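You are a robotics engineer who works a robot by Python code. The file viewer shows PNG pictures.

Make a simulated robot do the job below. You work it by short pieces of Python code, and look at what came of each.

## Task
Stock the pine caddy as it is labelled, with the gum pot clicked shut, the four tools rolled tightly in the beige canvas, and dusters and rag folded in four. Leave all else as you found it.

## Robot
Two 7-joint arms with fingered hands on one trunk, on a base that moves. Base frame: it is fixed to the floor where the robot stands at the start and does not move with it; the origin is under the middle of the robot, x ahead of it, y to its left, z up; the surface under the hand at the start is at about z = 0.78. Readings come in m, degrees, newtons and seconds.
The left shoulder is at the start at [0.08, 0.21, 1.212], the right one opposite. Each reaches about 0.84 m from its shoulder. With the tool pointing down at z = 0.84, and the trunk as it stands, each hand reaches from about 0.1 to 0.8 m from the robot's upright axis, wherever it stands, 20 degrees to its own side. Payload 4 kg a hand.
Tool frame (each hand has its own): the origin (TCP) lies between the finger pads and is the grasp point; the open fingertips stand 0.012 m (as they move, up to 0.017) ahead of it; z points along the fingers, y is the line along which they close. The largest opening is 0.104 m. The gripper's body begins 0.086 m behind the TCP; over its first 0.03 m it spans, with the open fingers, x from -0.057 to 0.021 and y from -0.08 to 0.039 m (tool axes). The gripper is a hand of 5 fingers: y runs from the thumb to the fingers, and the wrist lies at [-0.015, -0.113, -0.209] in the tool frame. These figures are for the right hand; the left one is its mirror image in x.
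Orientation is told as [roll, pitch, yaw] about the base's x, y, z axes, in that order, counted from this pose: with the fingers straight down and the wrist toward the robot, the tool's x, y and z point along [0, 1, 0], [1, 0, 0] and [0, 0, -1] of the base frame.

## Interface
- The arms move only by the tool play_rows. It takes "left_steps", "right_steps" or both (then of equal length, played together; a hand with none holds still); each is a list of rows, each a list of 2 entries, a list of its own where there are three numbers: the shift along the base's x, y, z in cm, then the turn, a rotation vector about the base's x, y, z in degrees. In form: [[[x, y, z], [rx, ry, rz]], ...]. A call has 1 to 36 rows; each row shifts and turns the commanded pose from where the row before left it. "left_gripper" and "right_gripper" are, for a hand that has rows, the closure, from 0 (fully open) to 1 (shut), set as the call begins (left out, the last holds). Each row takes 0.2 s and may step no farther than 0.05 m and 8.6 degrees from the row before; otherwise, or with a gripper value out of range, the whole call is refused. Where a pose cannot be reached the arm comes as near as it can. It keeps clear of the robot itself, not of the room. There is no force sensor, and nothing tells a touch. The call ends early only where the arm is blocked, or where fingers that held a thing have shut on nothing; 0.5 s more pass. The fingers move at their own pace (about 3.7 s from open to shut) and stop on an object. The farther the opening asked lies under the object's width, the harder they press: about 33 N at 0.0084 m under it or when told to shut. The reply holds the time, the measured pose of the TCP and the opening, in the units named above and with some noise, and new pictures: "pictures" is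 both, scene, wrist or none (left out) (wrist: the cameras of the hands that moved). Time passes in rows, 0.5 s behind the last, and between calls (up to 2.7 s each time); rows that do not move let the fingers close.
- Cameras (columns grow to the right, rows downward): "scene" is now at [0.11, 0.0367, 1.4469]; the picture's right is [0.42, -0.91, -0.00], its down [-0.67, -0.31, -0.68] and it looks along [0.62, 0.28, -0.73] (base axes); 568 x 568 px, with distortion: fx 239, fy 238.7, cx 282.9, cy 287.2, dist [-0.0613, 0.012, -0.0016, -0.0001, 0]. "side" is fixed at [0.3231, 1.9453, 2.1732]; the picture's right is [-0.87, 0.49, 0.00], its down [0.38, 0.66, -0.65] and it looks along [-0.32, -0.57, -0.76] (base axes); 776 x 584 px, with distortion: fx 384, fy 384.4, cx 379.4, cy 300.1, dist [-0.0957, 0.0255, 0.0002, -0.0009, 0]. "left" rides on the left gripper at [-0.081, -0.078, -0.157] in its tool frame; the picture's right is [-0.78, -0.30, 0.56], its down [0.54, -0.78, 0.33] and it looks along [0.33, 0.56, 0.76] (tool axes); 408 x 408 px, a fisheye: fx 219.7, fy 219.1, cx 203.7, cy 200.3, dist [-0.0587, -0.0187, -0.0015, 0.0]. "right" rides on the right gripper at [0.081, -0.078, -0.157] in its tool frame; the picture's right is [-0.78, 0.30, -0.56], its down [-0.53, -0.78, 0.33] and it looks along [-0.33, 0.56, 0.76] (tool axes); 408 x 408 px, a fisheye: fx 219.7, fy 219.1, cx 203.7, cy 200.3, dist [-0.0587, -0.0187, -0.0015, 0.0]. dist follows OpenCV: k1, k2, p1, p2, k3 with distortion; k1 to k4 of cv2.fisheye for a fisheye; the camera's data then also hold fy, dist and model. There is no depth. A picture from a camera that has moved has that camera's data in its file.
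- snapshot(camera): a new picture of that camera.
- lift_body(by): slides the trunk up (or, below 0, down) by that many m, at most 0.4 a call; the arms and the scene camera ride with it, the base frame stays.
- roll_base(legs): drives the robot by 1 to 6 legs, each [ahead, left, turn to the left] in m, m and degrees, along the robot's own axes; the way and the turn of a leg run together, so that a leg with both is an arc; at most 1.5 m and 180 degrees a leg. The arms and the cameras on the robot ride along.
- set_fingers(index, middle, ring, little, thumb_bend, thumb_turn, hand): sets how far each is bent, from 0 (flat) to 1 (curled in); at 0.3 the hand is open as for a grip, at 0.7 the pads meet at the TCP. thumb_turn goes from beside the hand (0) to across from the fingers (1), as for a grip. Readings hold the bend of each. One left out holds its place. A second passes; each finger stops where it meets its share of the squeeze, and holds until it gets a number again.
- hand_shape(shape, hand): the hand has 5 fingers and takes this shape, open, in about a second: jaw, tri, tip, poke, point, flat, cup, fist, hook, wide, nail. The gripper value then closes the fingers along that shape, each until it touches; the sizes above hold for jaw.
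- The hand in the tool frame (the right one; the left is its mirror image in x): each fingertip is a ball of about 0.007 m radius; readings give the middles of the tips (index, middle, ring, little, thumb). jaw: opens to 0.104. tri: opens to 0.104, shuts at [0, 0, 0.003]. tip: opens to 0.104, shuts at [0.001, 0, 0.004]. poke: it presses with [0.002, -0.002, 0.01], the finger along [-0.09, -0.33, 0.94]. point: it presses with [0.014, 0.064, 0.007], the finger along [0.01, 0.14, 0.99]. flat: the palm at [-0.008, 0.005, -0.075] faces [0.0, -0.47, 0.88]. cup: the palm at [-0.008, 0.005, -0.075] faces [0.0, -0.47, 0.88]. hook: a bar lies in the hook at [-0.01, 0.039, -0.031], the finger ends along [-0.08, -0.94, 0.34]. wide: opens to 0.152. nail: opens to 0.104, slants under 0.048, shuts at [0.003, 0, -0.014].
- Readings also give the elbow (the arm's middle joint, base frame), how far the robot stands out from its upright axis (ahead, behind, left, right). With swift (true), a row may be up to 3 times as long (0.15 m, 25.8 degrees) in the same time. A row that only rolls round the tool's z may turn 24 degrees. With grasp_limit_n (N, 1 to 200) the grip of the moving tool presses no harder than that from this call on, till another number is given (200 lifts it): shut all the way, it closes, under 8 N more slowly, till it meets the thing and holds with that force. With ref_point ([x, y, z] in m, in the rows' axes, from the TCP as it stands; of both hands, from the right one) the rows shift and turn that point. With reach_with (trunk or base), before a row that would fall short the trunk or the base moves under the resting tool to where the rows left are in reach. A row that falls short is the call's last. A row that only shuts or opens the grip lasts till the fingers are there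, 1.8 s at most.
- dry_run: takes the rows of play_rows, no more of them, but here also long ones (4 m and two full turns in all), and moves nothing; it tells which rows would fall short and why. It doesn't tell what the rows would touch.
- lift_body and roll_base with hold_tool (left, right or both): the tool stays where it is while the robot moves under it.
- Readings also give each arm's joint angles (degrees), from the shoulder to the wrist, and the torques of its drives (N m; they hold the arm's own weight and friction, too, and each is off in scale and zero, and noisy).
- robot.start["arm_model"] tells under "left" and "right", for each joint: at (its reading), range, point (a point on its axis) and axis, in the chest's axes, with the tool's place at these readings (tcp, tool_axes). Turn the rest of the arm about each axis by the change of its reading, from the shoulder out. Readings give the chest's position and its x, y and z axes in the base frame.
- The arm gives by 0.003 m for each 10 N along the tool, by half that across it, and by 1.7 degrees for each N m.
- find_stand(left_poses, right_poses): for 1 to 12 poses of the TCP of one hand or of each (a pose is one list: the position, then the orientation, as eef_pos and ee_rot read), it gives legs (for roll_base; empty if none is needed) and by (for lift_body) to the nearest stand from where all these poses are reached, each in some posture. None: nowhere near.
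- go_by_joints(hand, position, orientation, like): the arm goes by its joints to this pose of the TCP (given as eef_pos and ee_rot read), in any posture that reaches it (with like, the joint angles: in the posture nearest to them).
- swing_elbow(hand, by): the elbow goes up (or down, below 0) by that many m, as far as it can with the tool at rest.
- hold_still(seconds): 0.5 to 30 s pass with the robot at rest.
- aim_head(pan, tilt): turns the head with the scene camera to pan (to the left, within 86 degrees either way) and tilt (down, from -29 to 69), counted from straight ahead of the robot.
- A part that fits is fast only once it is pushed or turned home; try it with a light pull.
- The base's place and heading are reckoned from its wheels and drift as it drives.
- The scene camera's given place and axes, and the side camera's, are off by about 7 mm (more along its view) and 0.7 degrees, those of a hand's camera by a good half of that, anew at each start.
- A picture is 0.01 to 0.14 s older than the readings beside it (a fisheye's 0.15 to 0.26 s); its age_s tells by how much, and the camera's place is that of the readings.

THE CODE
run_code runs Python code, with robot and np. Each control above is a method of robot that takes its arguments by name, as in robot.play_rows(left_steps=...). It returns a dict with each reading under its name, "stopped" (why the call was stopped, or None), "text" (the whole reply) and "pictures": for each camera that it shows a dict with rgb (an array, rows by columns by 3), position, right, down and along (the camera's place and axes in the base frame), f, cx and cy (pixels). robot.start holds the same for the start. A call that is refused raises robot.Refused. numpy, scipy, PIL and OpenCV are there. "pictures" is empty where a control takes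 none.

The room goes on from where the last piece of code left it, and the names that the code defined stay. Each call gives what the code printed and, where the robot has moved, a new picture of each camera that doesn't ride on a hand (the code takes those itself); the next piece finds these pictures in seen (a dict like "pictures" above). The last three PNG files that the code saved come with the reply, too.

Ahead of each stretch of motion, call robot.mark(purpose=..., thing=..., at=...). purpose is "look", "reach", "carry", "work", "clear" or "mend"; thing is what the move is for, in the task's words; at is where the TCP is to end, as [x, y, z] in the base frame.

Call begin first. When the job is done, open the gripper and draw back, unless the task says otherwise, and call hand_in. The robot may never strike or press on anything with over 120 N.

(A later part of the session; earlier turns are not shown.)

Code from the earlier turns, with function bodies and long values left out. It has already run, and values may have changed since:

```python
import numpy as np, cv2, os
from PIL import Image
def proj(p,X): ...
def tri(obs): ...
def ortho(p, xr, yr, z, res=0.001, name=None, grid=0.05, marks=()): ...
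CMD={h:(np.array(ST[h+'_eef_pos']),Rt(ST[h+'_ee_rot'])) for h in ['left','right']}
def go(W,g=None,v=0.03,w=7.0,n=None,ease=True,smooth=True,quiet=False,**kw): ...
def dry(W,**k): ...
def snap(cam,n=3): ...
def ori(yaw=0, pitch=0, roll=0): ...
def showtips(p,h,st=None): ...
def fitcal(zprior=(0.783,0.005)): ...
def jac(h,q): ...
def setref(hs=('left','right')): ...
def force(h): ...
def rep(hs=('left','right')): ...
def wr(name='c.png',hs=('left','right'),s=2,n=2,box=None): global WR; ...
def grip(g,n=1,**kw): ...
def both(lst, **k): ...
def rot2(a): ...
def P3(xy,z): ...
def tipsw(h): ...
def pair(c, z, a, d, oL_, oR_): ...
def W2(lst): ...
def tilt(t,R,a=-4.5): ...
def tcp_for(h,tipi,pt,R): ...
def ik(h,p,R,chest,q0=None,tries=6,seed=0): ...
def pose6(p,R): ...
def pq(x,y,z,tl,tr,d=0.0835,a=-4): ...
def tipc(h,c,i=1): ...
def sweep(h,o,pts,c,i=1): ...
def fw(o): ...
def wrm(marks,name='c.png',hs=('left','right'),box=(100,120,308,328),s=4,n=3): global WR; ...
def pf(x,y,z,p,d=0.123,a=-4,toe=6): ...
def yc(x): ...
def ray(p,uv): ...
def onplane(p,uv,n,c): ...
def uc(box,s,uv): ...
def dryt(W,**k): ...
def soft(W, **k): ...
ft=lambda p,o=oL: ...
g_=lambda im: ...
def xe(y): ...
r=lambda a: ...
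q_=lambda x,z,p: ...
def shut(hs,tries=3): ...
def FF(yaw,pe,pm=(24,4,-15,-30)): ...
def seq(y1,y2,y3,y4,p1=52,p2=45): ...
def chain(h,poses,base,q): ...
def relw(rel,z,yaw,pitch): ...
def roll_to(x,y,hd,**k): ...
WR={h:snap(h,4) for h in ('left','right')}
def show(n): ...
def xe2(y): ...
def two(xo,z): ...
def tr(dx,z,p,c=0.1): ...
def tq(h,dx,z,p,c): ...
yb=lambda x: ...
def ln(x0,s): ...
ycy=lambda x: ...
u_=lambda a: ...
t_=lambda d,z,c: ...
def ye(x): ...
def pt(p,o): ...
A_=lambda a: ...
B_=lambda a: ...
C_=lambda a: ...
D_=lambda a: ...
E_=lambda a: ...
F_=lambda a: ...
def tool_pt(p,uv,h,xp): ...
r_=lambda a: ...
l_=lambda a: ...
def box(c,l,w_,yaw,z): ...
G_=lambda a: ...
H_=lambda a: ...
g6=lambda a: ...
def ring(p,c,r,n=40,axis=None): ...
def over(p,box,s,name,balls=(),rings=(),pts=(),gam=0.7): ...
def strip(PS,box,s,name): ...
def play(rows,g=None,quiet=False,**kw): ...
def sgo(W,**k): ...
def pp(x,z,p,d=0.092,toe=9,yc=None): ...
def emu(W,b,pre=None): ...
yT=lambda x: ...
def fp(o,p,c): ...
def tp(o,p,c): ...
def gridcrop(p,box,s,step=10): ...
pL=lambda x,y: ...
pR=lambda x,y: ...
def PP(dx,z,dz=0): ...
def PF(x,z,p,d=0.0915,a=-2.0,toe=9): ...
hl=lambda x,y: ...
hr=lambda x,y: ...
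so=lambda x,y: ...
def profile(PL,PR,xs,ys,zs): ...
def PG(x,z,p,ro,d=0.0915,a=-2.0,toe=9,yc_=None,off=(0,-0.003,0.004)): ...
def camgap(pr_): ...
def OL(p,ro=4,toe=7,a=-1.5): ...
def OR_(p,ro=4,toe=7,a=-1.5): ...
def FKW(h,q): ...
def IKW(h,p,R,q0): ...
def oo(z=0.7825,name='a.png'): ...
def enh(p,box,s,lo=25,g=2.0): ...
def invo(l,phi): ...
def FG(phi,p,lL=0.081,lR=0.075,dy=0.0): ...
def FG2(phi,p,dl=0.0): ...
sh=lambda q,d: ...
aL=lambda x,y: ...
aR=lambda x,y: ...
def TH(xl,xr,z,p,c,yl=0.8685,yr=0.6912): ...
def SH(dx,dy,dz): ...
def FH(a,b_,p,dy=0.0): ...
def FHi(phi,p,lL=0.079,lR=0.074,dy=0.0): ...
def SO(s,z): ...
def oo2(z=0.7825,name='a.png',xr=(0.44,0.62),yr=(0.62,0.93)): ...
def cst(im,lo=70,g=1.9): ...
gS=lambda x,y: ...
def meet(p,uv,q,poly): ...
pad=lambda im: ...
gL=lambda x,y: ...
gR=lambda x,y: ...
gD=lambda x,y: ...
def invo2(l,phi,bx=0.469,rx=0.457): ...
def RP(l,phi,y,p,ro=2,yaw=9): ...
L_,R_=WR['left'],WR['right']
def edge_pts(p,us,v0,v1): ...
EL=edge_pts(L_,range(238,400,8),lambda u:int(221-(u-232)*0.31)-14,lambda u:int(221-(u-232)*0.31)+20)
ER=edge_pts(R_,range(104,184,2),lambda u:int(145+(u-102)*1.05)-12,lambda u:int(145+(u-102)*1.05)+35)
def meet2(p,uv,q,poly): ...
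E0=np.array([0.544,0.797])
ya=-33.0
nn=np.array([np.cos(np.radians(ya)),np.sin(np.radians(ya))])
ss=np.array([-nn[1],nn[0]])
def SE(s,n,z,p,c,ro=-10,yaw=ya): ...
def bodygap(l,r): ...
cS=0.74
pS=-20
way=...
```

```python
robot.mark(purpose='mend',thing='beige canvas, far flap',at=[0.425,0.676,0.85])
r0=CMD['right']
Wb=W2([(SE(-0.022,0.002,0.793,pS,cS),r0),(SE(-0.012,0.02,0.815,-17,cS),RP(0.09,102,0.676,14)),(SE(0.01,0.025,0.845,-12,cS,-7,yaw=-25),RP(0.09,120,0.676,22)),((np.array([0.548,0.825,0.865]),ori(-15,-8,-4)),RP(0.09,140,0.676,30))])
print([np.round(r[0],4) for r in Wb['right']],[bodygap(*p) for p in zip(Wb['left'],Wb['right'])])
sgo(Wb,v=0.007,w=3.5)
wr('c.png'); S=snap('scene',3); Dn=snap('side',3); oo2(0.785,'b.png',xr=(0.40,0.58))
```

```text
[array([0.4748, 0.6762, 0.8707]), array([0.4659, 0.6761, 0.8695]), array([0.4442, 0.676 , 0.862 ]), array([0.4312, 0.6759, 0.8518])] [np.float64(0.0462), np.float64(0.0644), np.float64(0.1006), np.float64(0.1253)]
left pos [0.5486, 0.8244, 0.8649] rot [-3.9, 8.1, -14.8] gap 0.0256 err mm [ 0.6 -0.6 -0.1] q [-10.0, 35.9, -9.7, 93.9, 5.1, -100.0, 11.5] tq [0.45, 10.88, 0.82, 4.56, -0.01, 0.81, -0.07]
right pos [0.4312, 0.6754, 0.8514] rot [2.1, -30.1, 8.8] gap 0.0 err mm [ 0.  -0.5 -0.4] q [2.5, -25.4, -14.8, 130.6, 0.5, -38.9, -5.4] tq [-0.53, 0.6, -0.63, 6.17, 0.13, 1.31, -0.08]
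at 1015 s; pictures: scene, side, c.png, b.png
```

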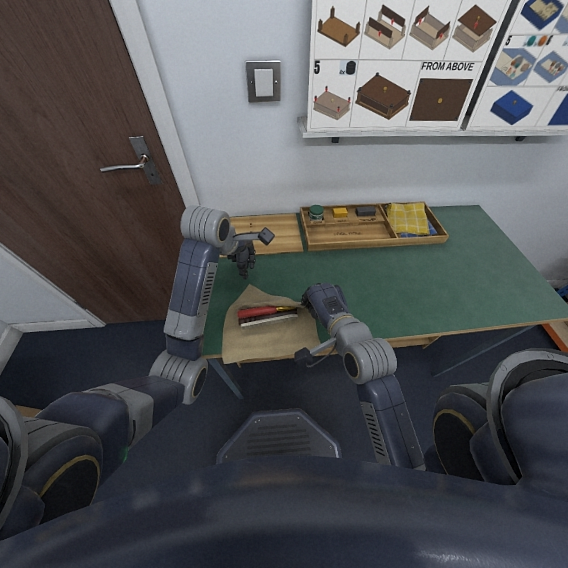

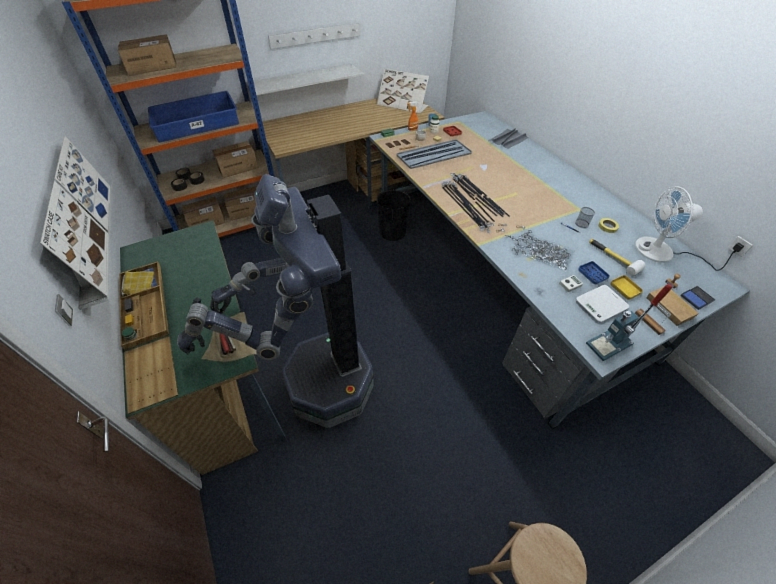

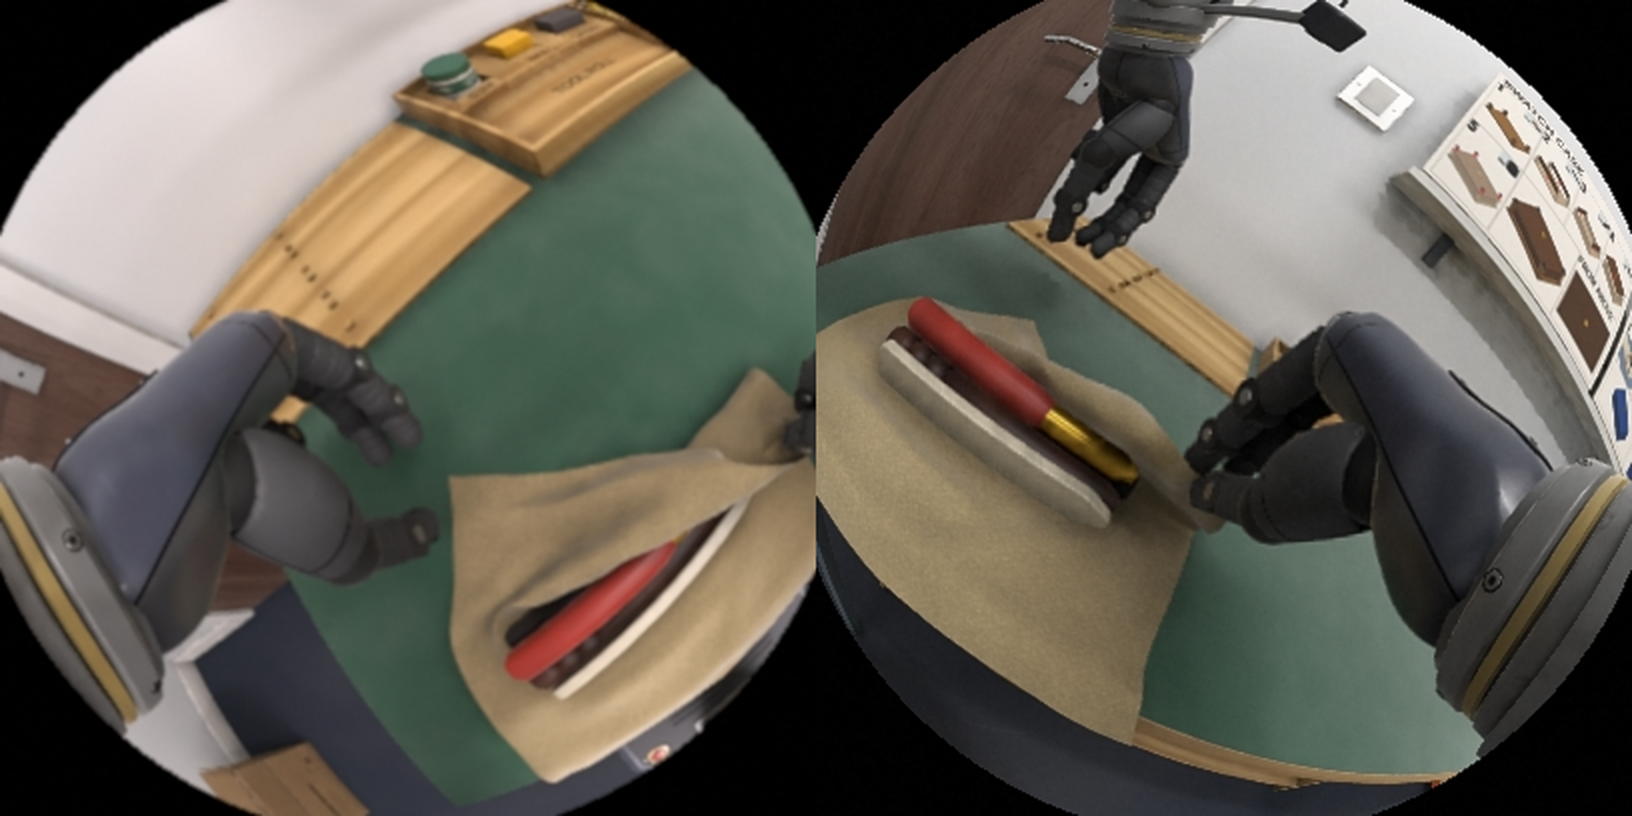

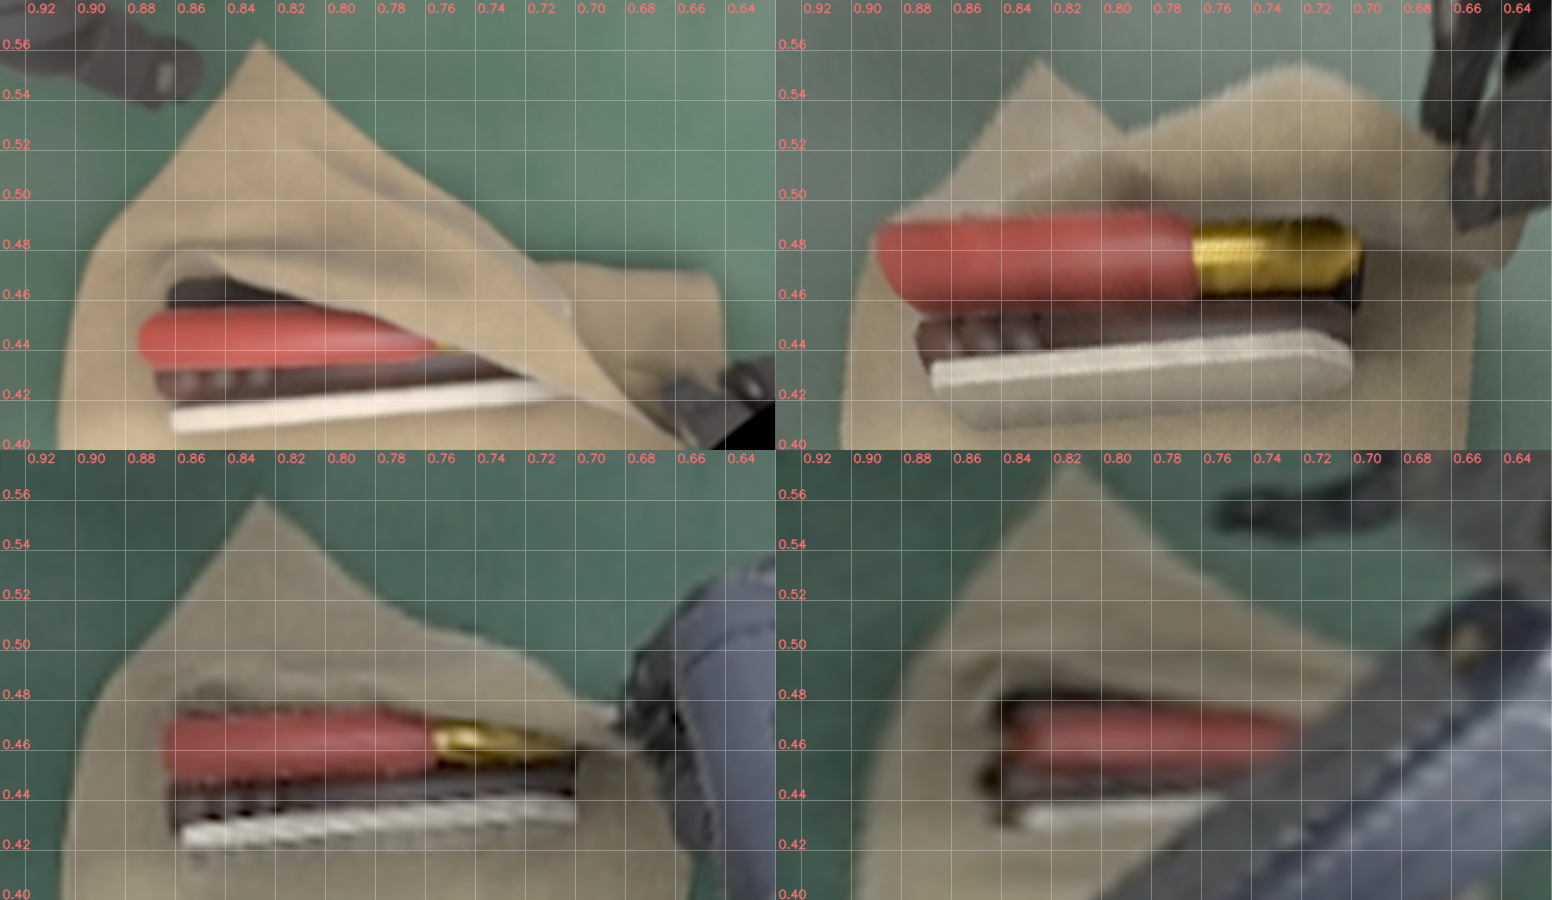

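```python
L_=snap('left',5); R_=snap('right',5); WR={'left':L_,'right':R_}
Image.fromarray(enh(L_,(215,165,408,345),9,40,1.7)).save('a.png')
Image.fromarray(np.hstack([gridcrop(L_,(215,160,408,360),5),gridcrop(R_,(25,120,218,320),5)])).save('b.png')
Image.fromarray(np.hstack([gridcrop(S,(225,275,325,335),10),gridcrop(Dn,(195,310,255,370),10)])).save('c.png')
```

```text
at 1015 s; pictures: a.png, b.png, c.png
```

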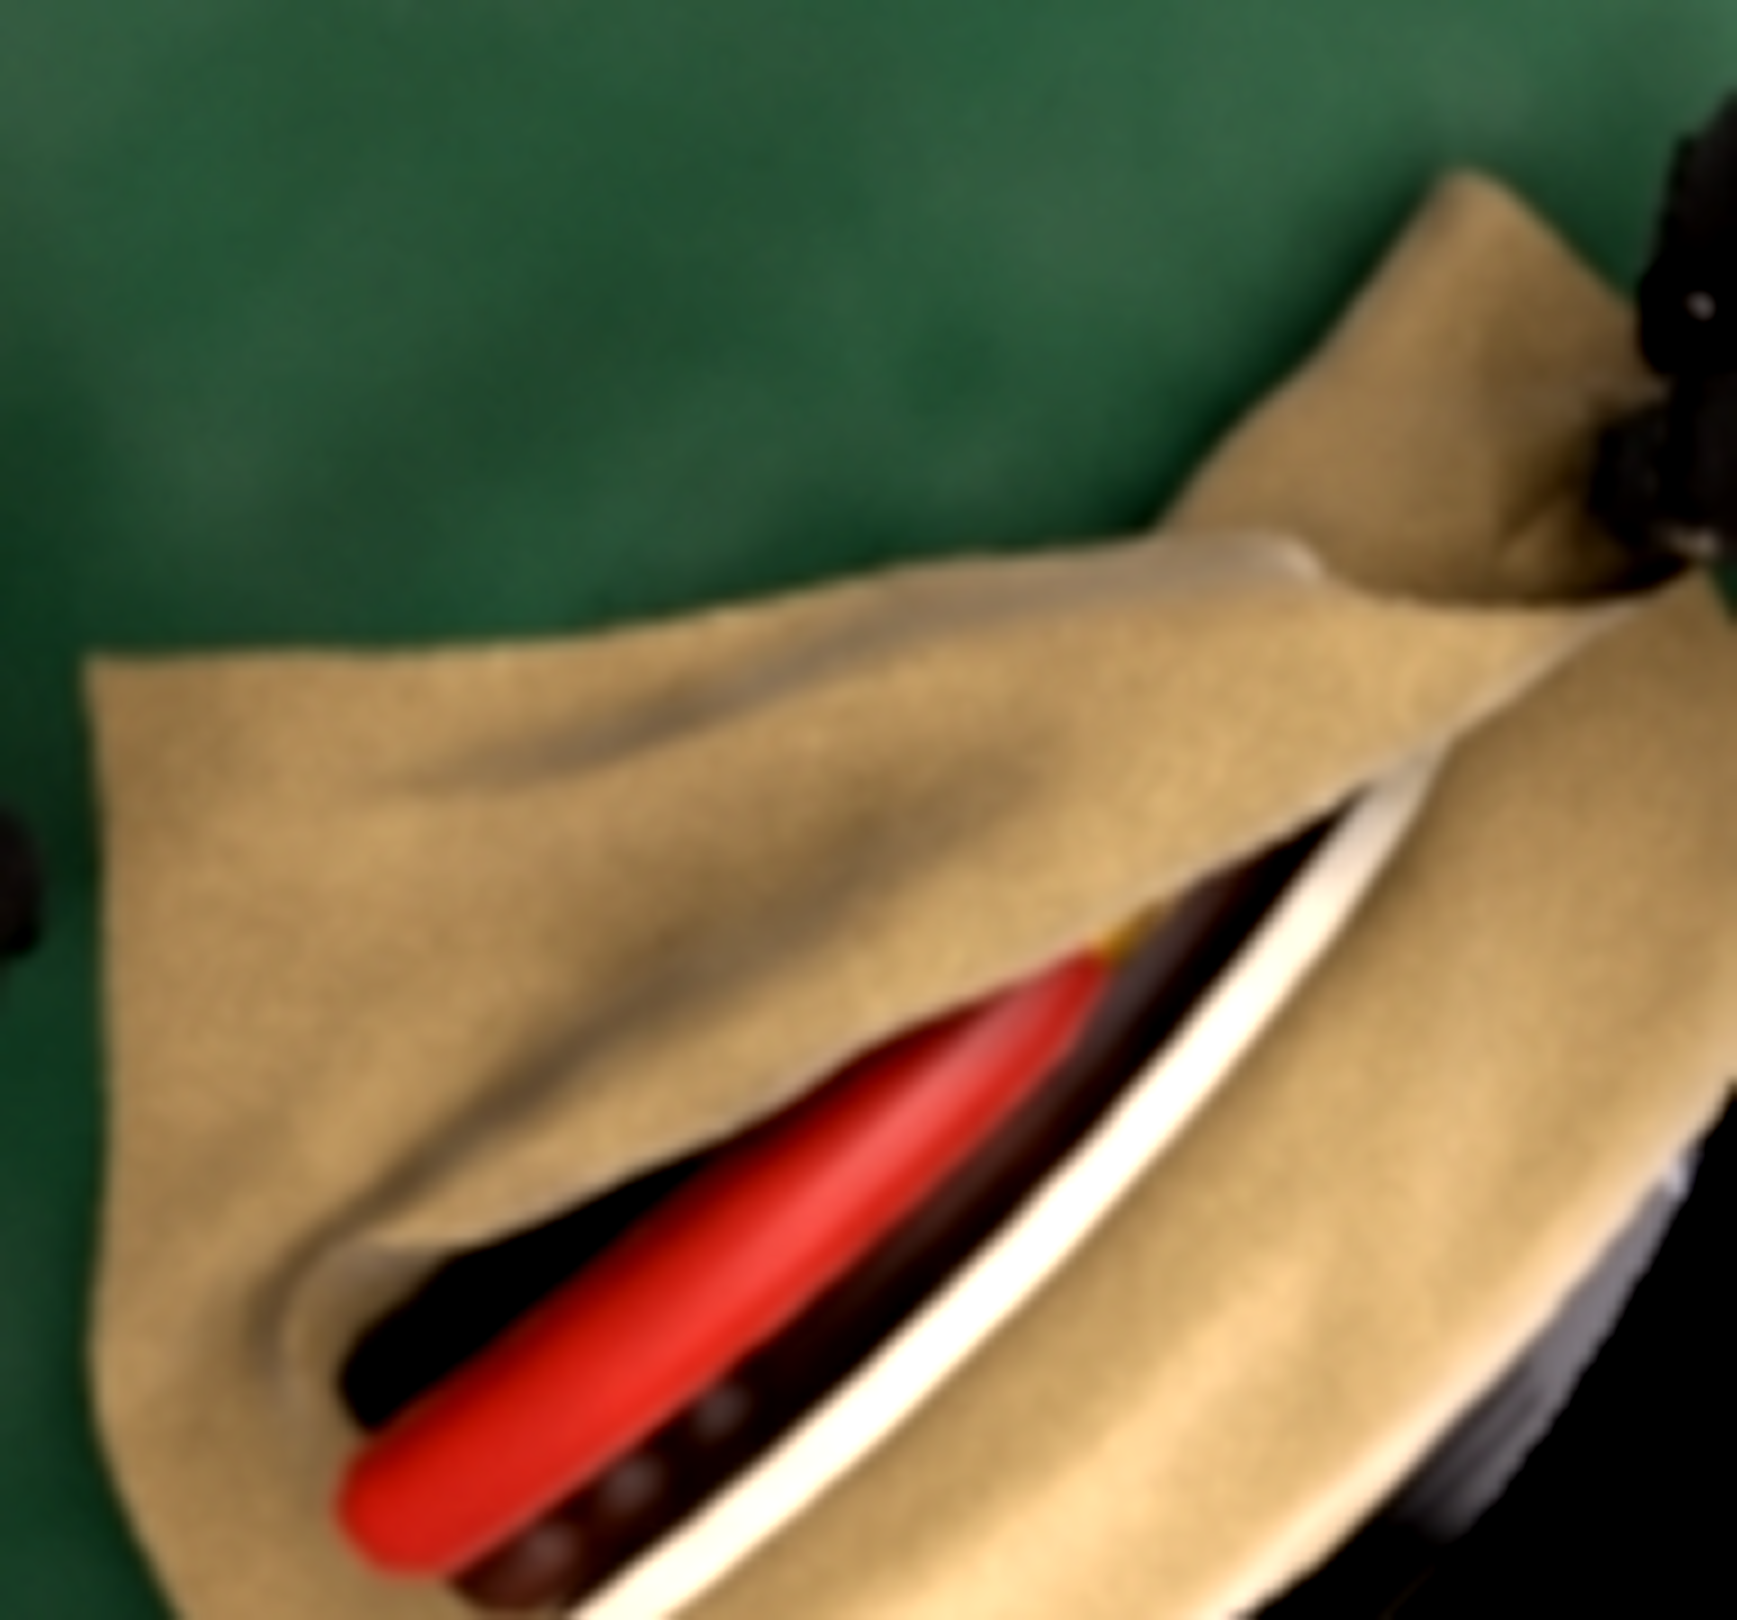

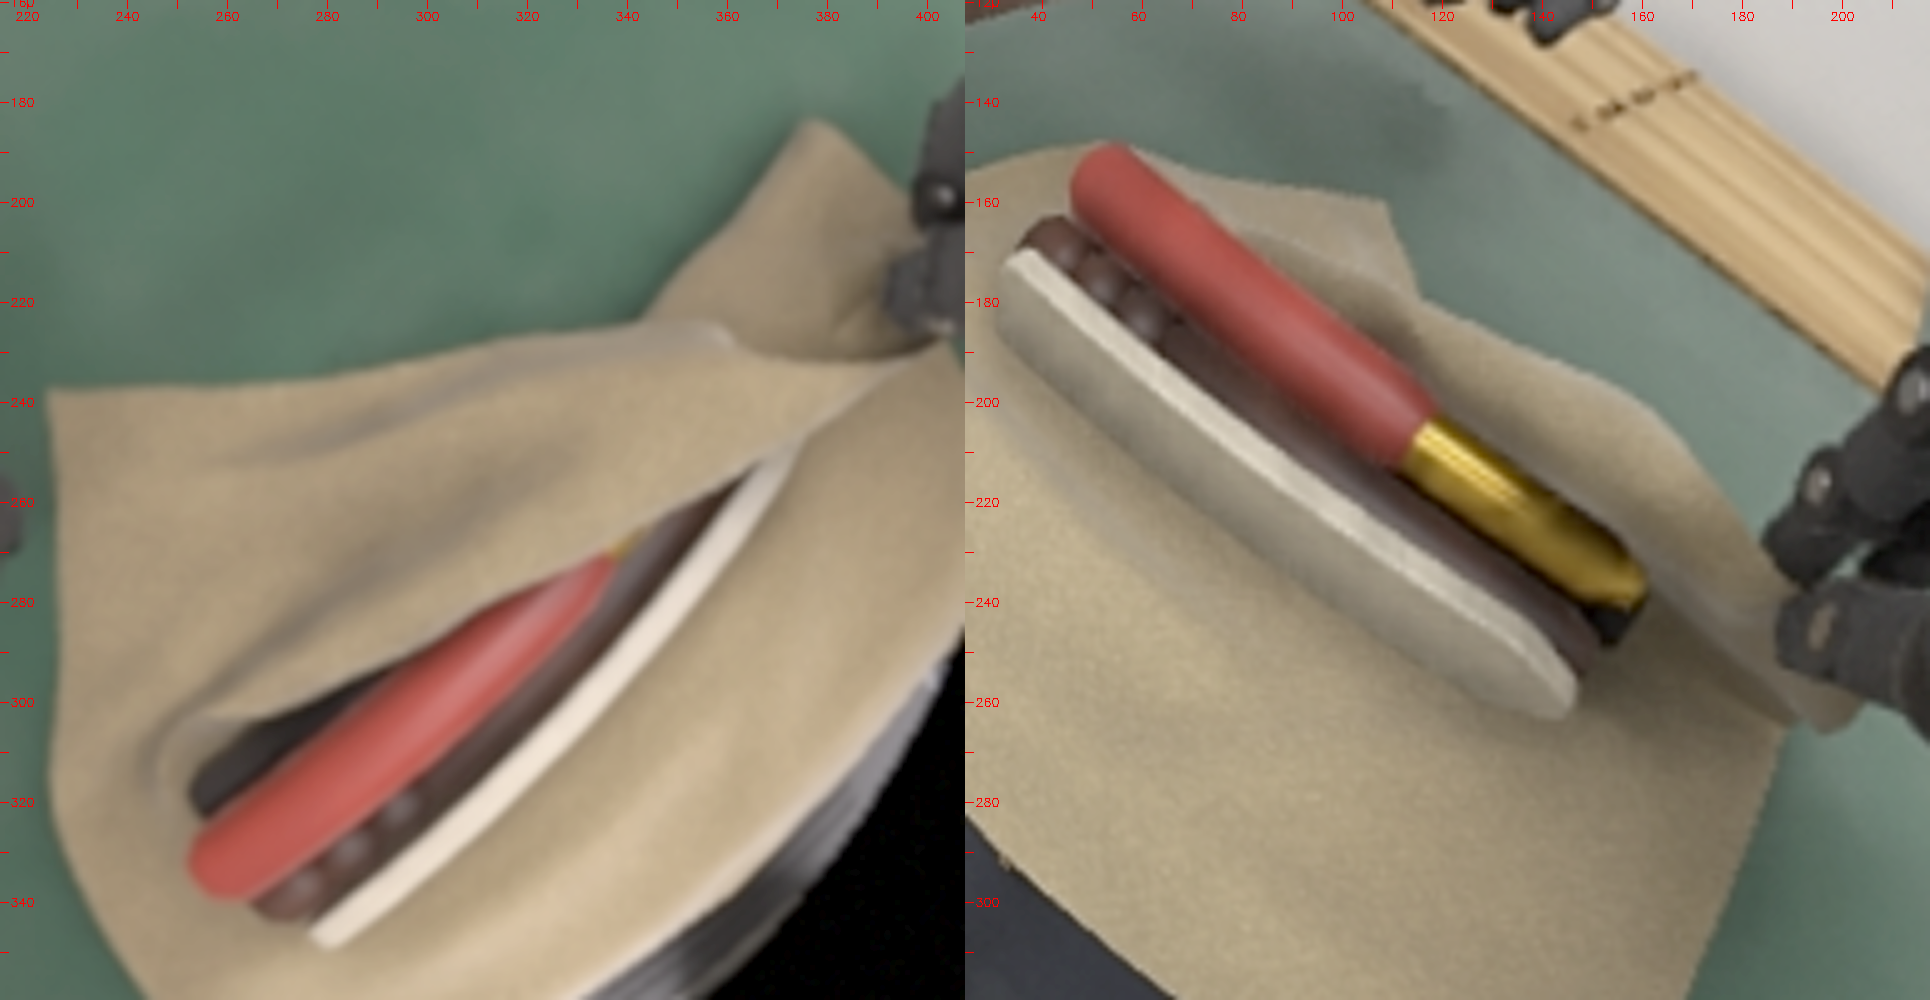

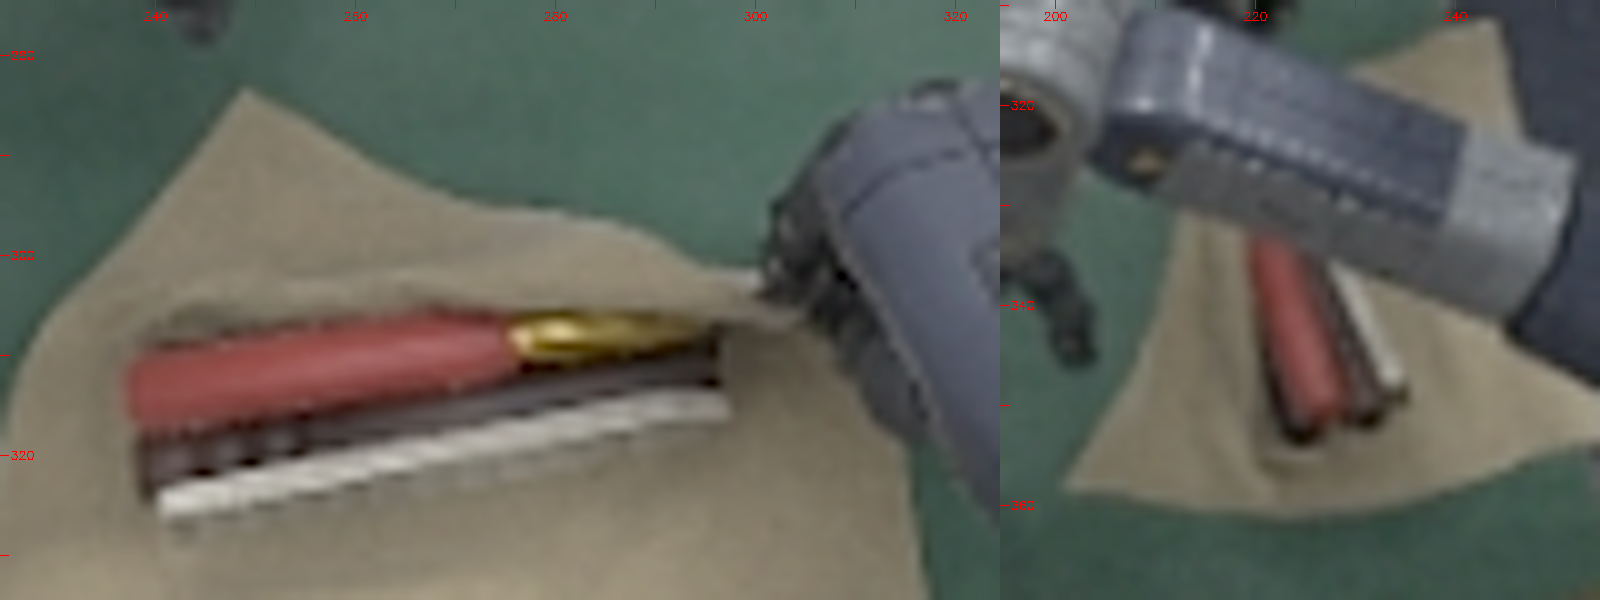

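```python
cor=np.array([0.563,0.827]); yE=-40.0; nn=np.array([np.cos(np.radians(yE)),np.sin(np.radians(yE))]); ss=np.array([-nn[1],nn[0]])
oE=ori(yE,-1.5,0.3)
pE=np.r_[cor-ss*0.031-nn*0.0265,0.803]
print(pE,bodygap((pE,oE),CMD['right']))
robot.mark(purpose='reach',thing='beige canvas, far edge near the left corner',at=[float(pE[0]),float(pE[1]),0.79])
sgo({'left':[(np.array([0.531,0.821,0.83]),ori(-32,-4,-1)),(pE,oE)]},v=0.012,w=6)
wr('c.png'); T=tipsw('left'); print(np.round(T,4)); setref(('left',))
im=ortho(WR['left'],(0.45,0.59),(0.75,0.89),0.784,0.0002,grid=0.02,marks=[T[0],T[1],T[4]])
Image.fromarray(g_(im)).save('a.png')
```

```text
[0.52277341 0.82028649 0.803     ] 0.102
left pos [0.5234, 0.8202, 0.8033] rot [0.2, 1.6, -40.0] gap 0.0256 err mm [ 0.6 -0.1  0.3] q [-4.8, 22.2, -12.1, 97.7, 15.5, -85.2, -15.9] tq [-0.47, 9.62, 0.93, 5.43, 0.22, 0.73, 0.03]
[[0.5326 0.8012 0.7987]
 [0.5443 0.814  0.7995]
 [0.5348 0.843  0.8586]
 [0.5415 0.8511 0.8657]
 [0.5077 0.8341 0.8012]]
at 1017 s; pictures: scene, side, c.png, a.png
```

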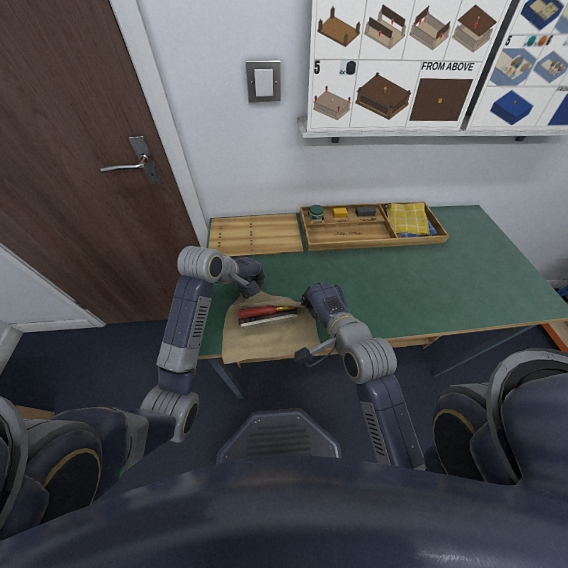

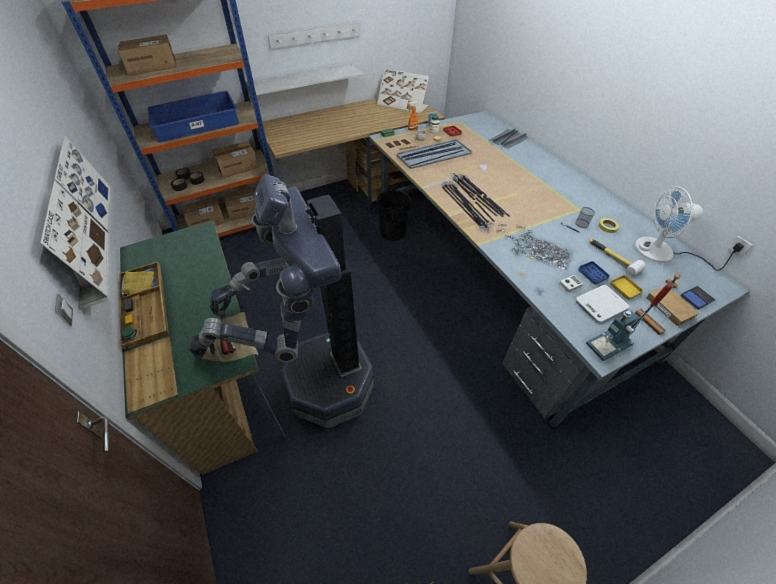

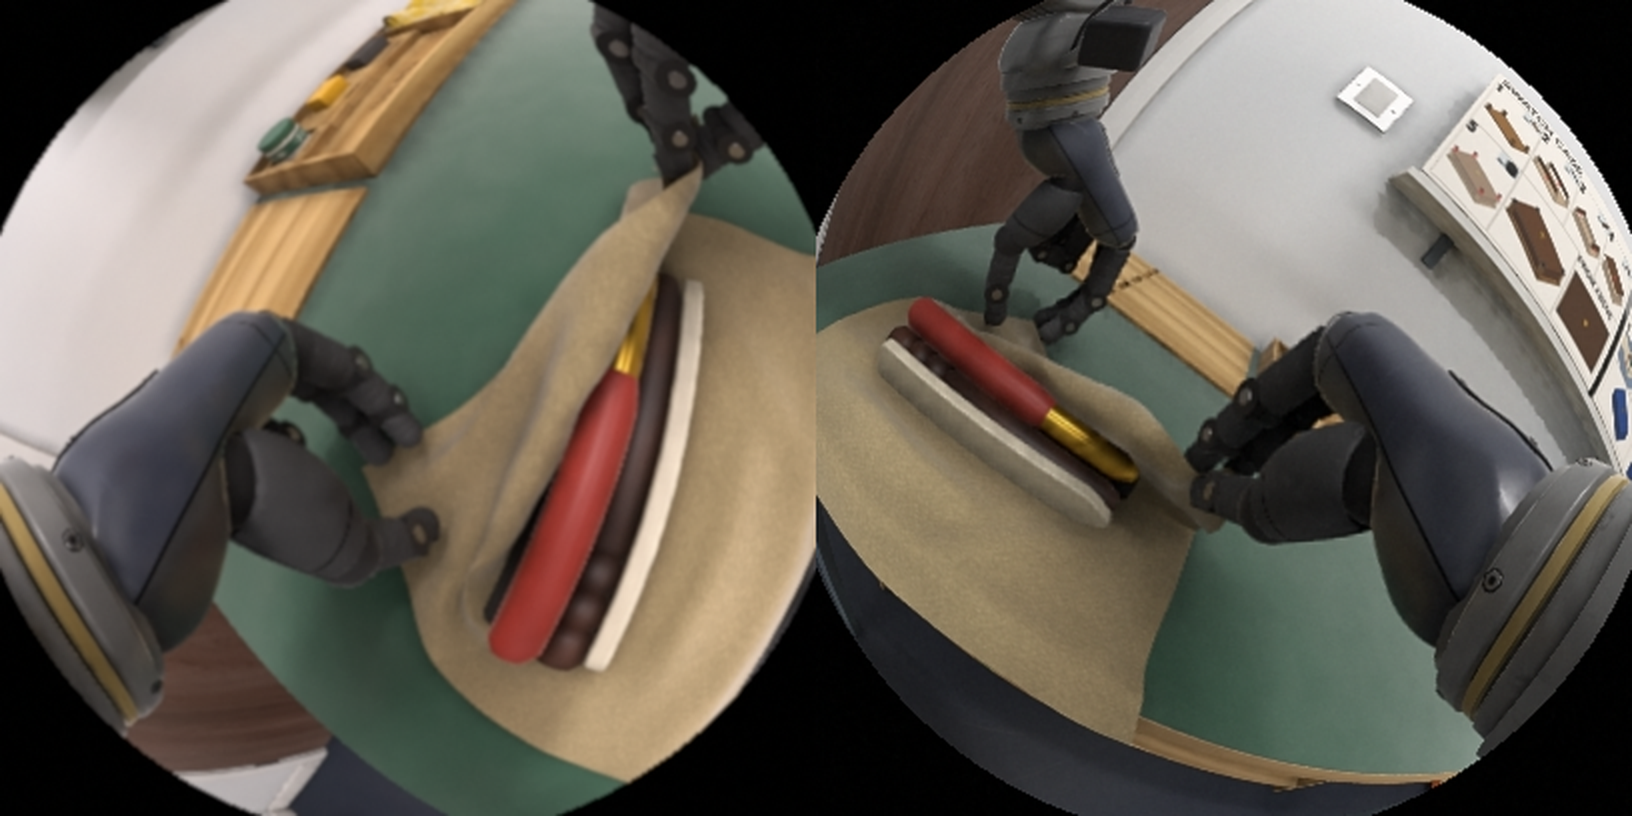

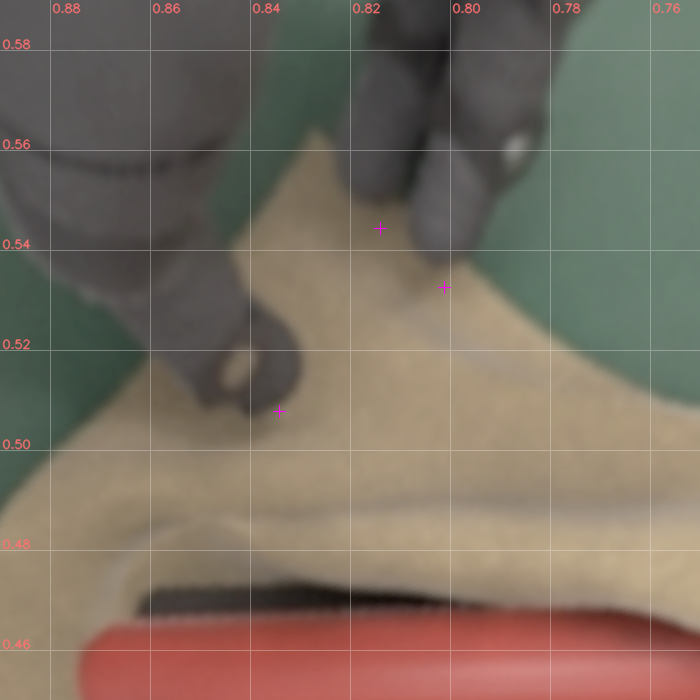

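```python
oE=ori(yE,0.3,-1.0)
p1=np.r_[pE[:2]+nn*0.0005,0.7897]
go({'left':[(np.r_[p1[:2],0.797],oE),(p1,oE)]},n=4,quiet=True); rep(('left',)); print(np.round(tipsw('left'),4))
robot.mark(purpose='work',thing='beige canvas, far edge near the left corner',at=[0.519,0.824,0.789])
p2=np.r_[p1[:2]-nn*0.004,0.7888]
soft({'left':[(p2,oE)]},g={'left':1.0},n=6,ease=False,quiet=True,grasp_limit_n=14)
rep(('left',)); print(np.round(tipsw('left'),4))
wr('c.png')
Image.fromarray(np.hstack([enh(WR['left'],(130,170,290,330),6,15,2.2),enh(WR['right'],(30,90,190,250),6,15,2.2)])).save('a.png')
```

```text
l cmd z 0.7897 err [ 0.9 -0.4  2.4] F [0.  0.8 4.8] gap 0.0259 tipz [  3.9   3.3 -55.  -62.1   2.7] tipy [ 20.2  20.1  -7.5  -7.7 -20.9]
[[0.5344 0.8004 0.7885]
 [0.5451 0.8133 0.7888]
 [0.5347 0.8446 0.8466]
 [0.5413 0.8529 0.8535]
 [0.5084 0.8334 0.7892]]
l cmd z 0.7888 err [ 2.4 -0.8  3.6] F [ 2.1 -0.1  6.8] gap 0.0 tipz [  4.1   3.7 -65.4 -70.4   4.2] tipy [ 3.9  2.4 -4.9 -5.8 -8.8]
[[0.5188 0.8112 0.7885]
 [0.5293 0.8261 0.7886]
 [0.5351 0.8451 0.8574]
 [0.5424 0.8552 0.8622]
 [0.5149 0.8263 0.7882]]
at 1021 s; pictures: scene, side, c.png, a.png
```

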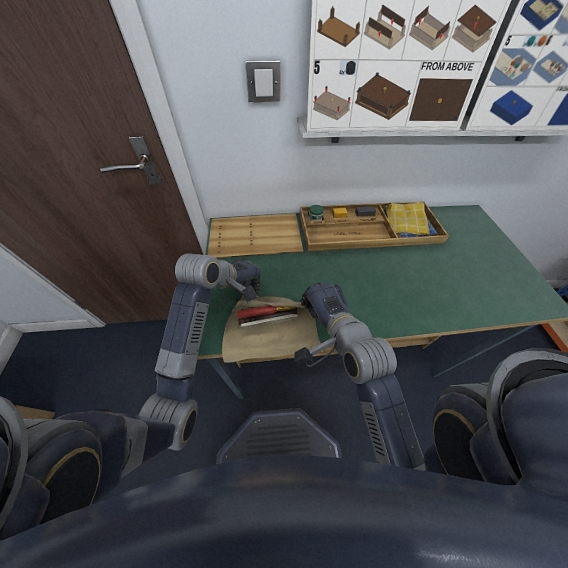

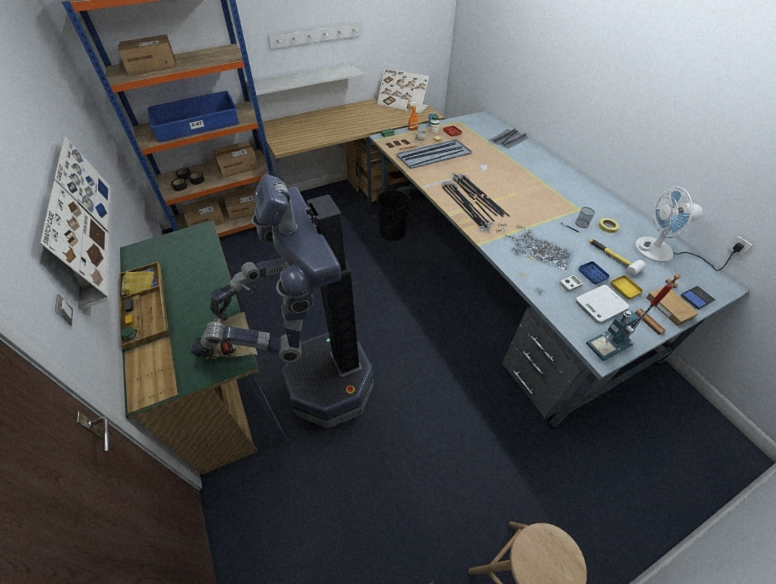

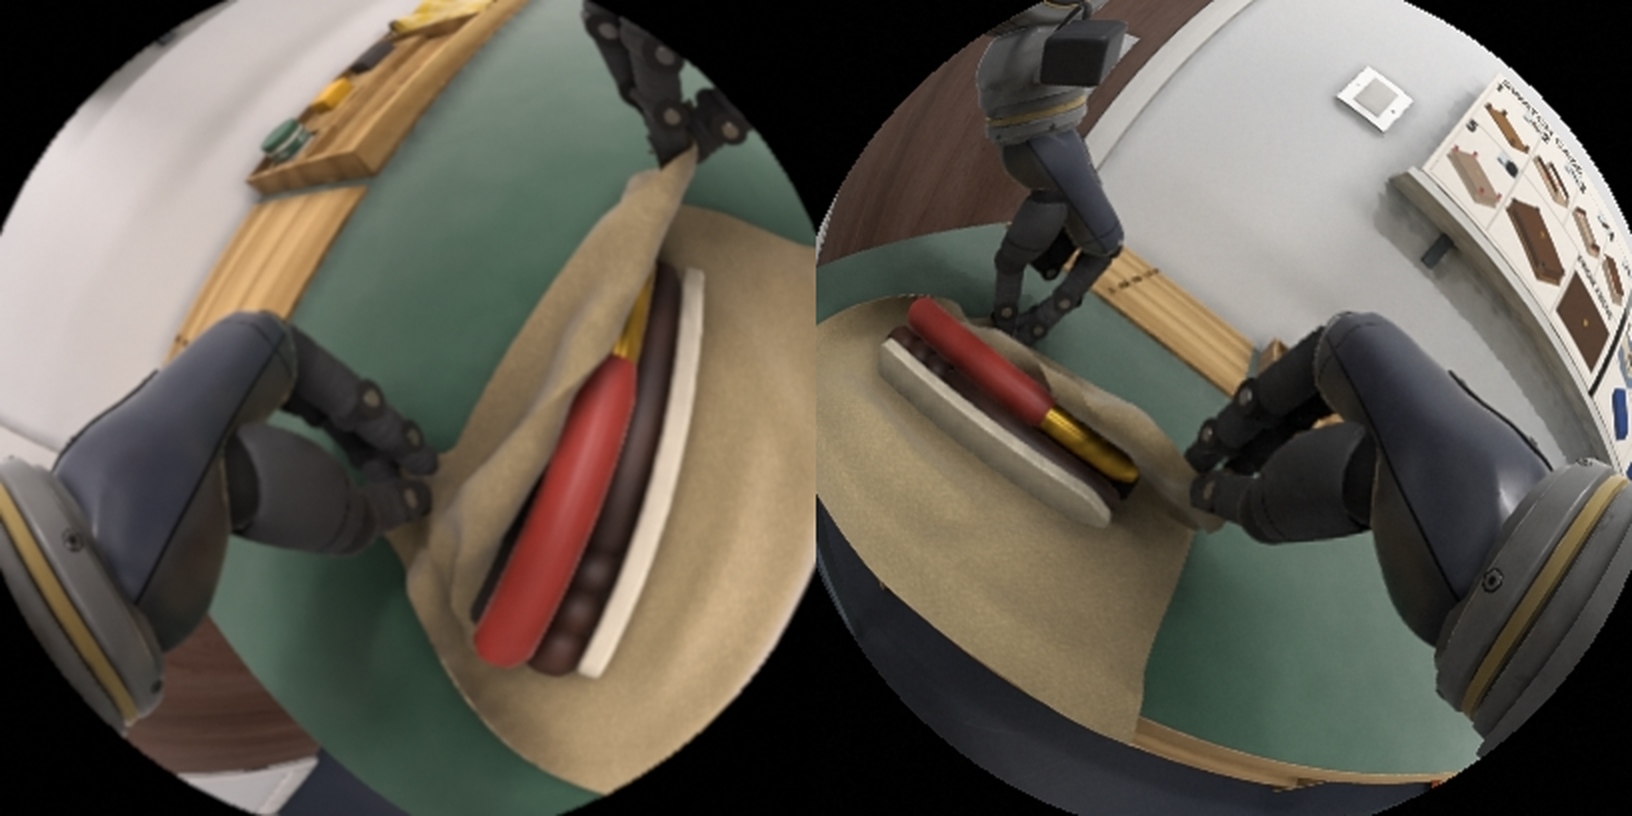

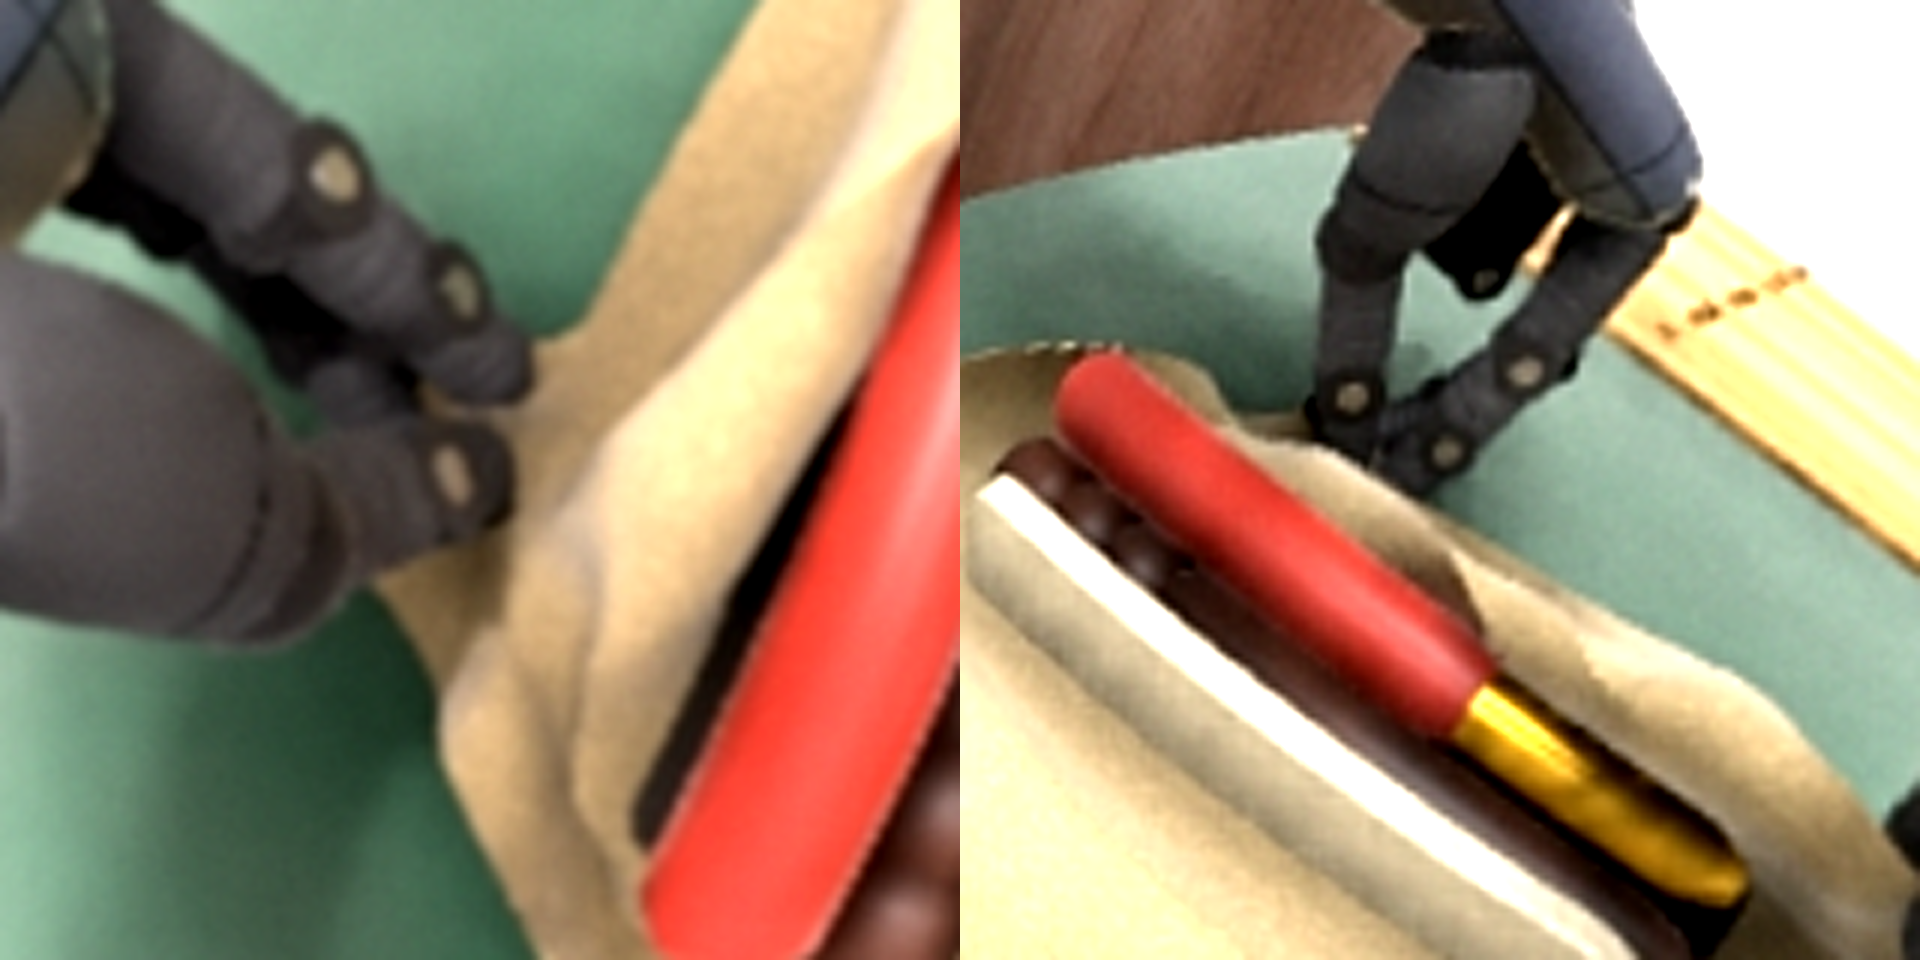

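```python
shut(('left',),1); rep(('left',))
p3=np.array([0.5215,0.8245,0.808])
soft({'left':[(np.r_[p2[:2],0.796],oE),(p3,ori(-38,1,-1))]},n=6,quiet=True)
rep(('left',))
wr('c.png')
Image.fromarray(np.hstack([enh(WR['left'],(150,170,310,330),6,15,2.2),enh(WR['right'],(30,90,190,250),6,15,2.2)])).save('a.png')
```

```text
tip gap [0.012]
l cmd z 0.7888 err [ 2.4 -0.8  3.6] F [ 2.1 -0.1  7. ] gap 0.0 tipz [  4.1   3.7 -66.2 -69.6   4.2] tipy [ 3.9  2.4 -4.9 -5.1 -8.8]
l cmd z 0.8080 err [ 0.6 -0.2  0.1] F [0.2 0.2 0.1] gap 0.0 tipz [  4.1   3.6 -66.2 -69.6   4.2] tipy [ 3.9  1.9 -4.9 -5.1 -8.8]
at 1023 s; pictures: scene, side, c.png, a.png
```

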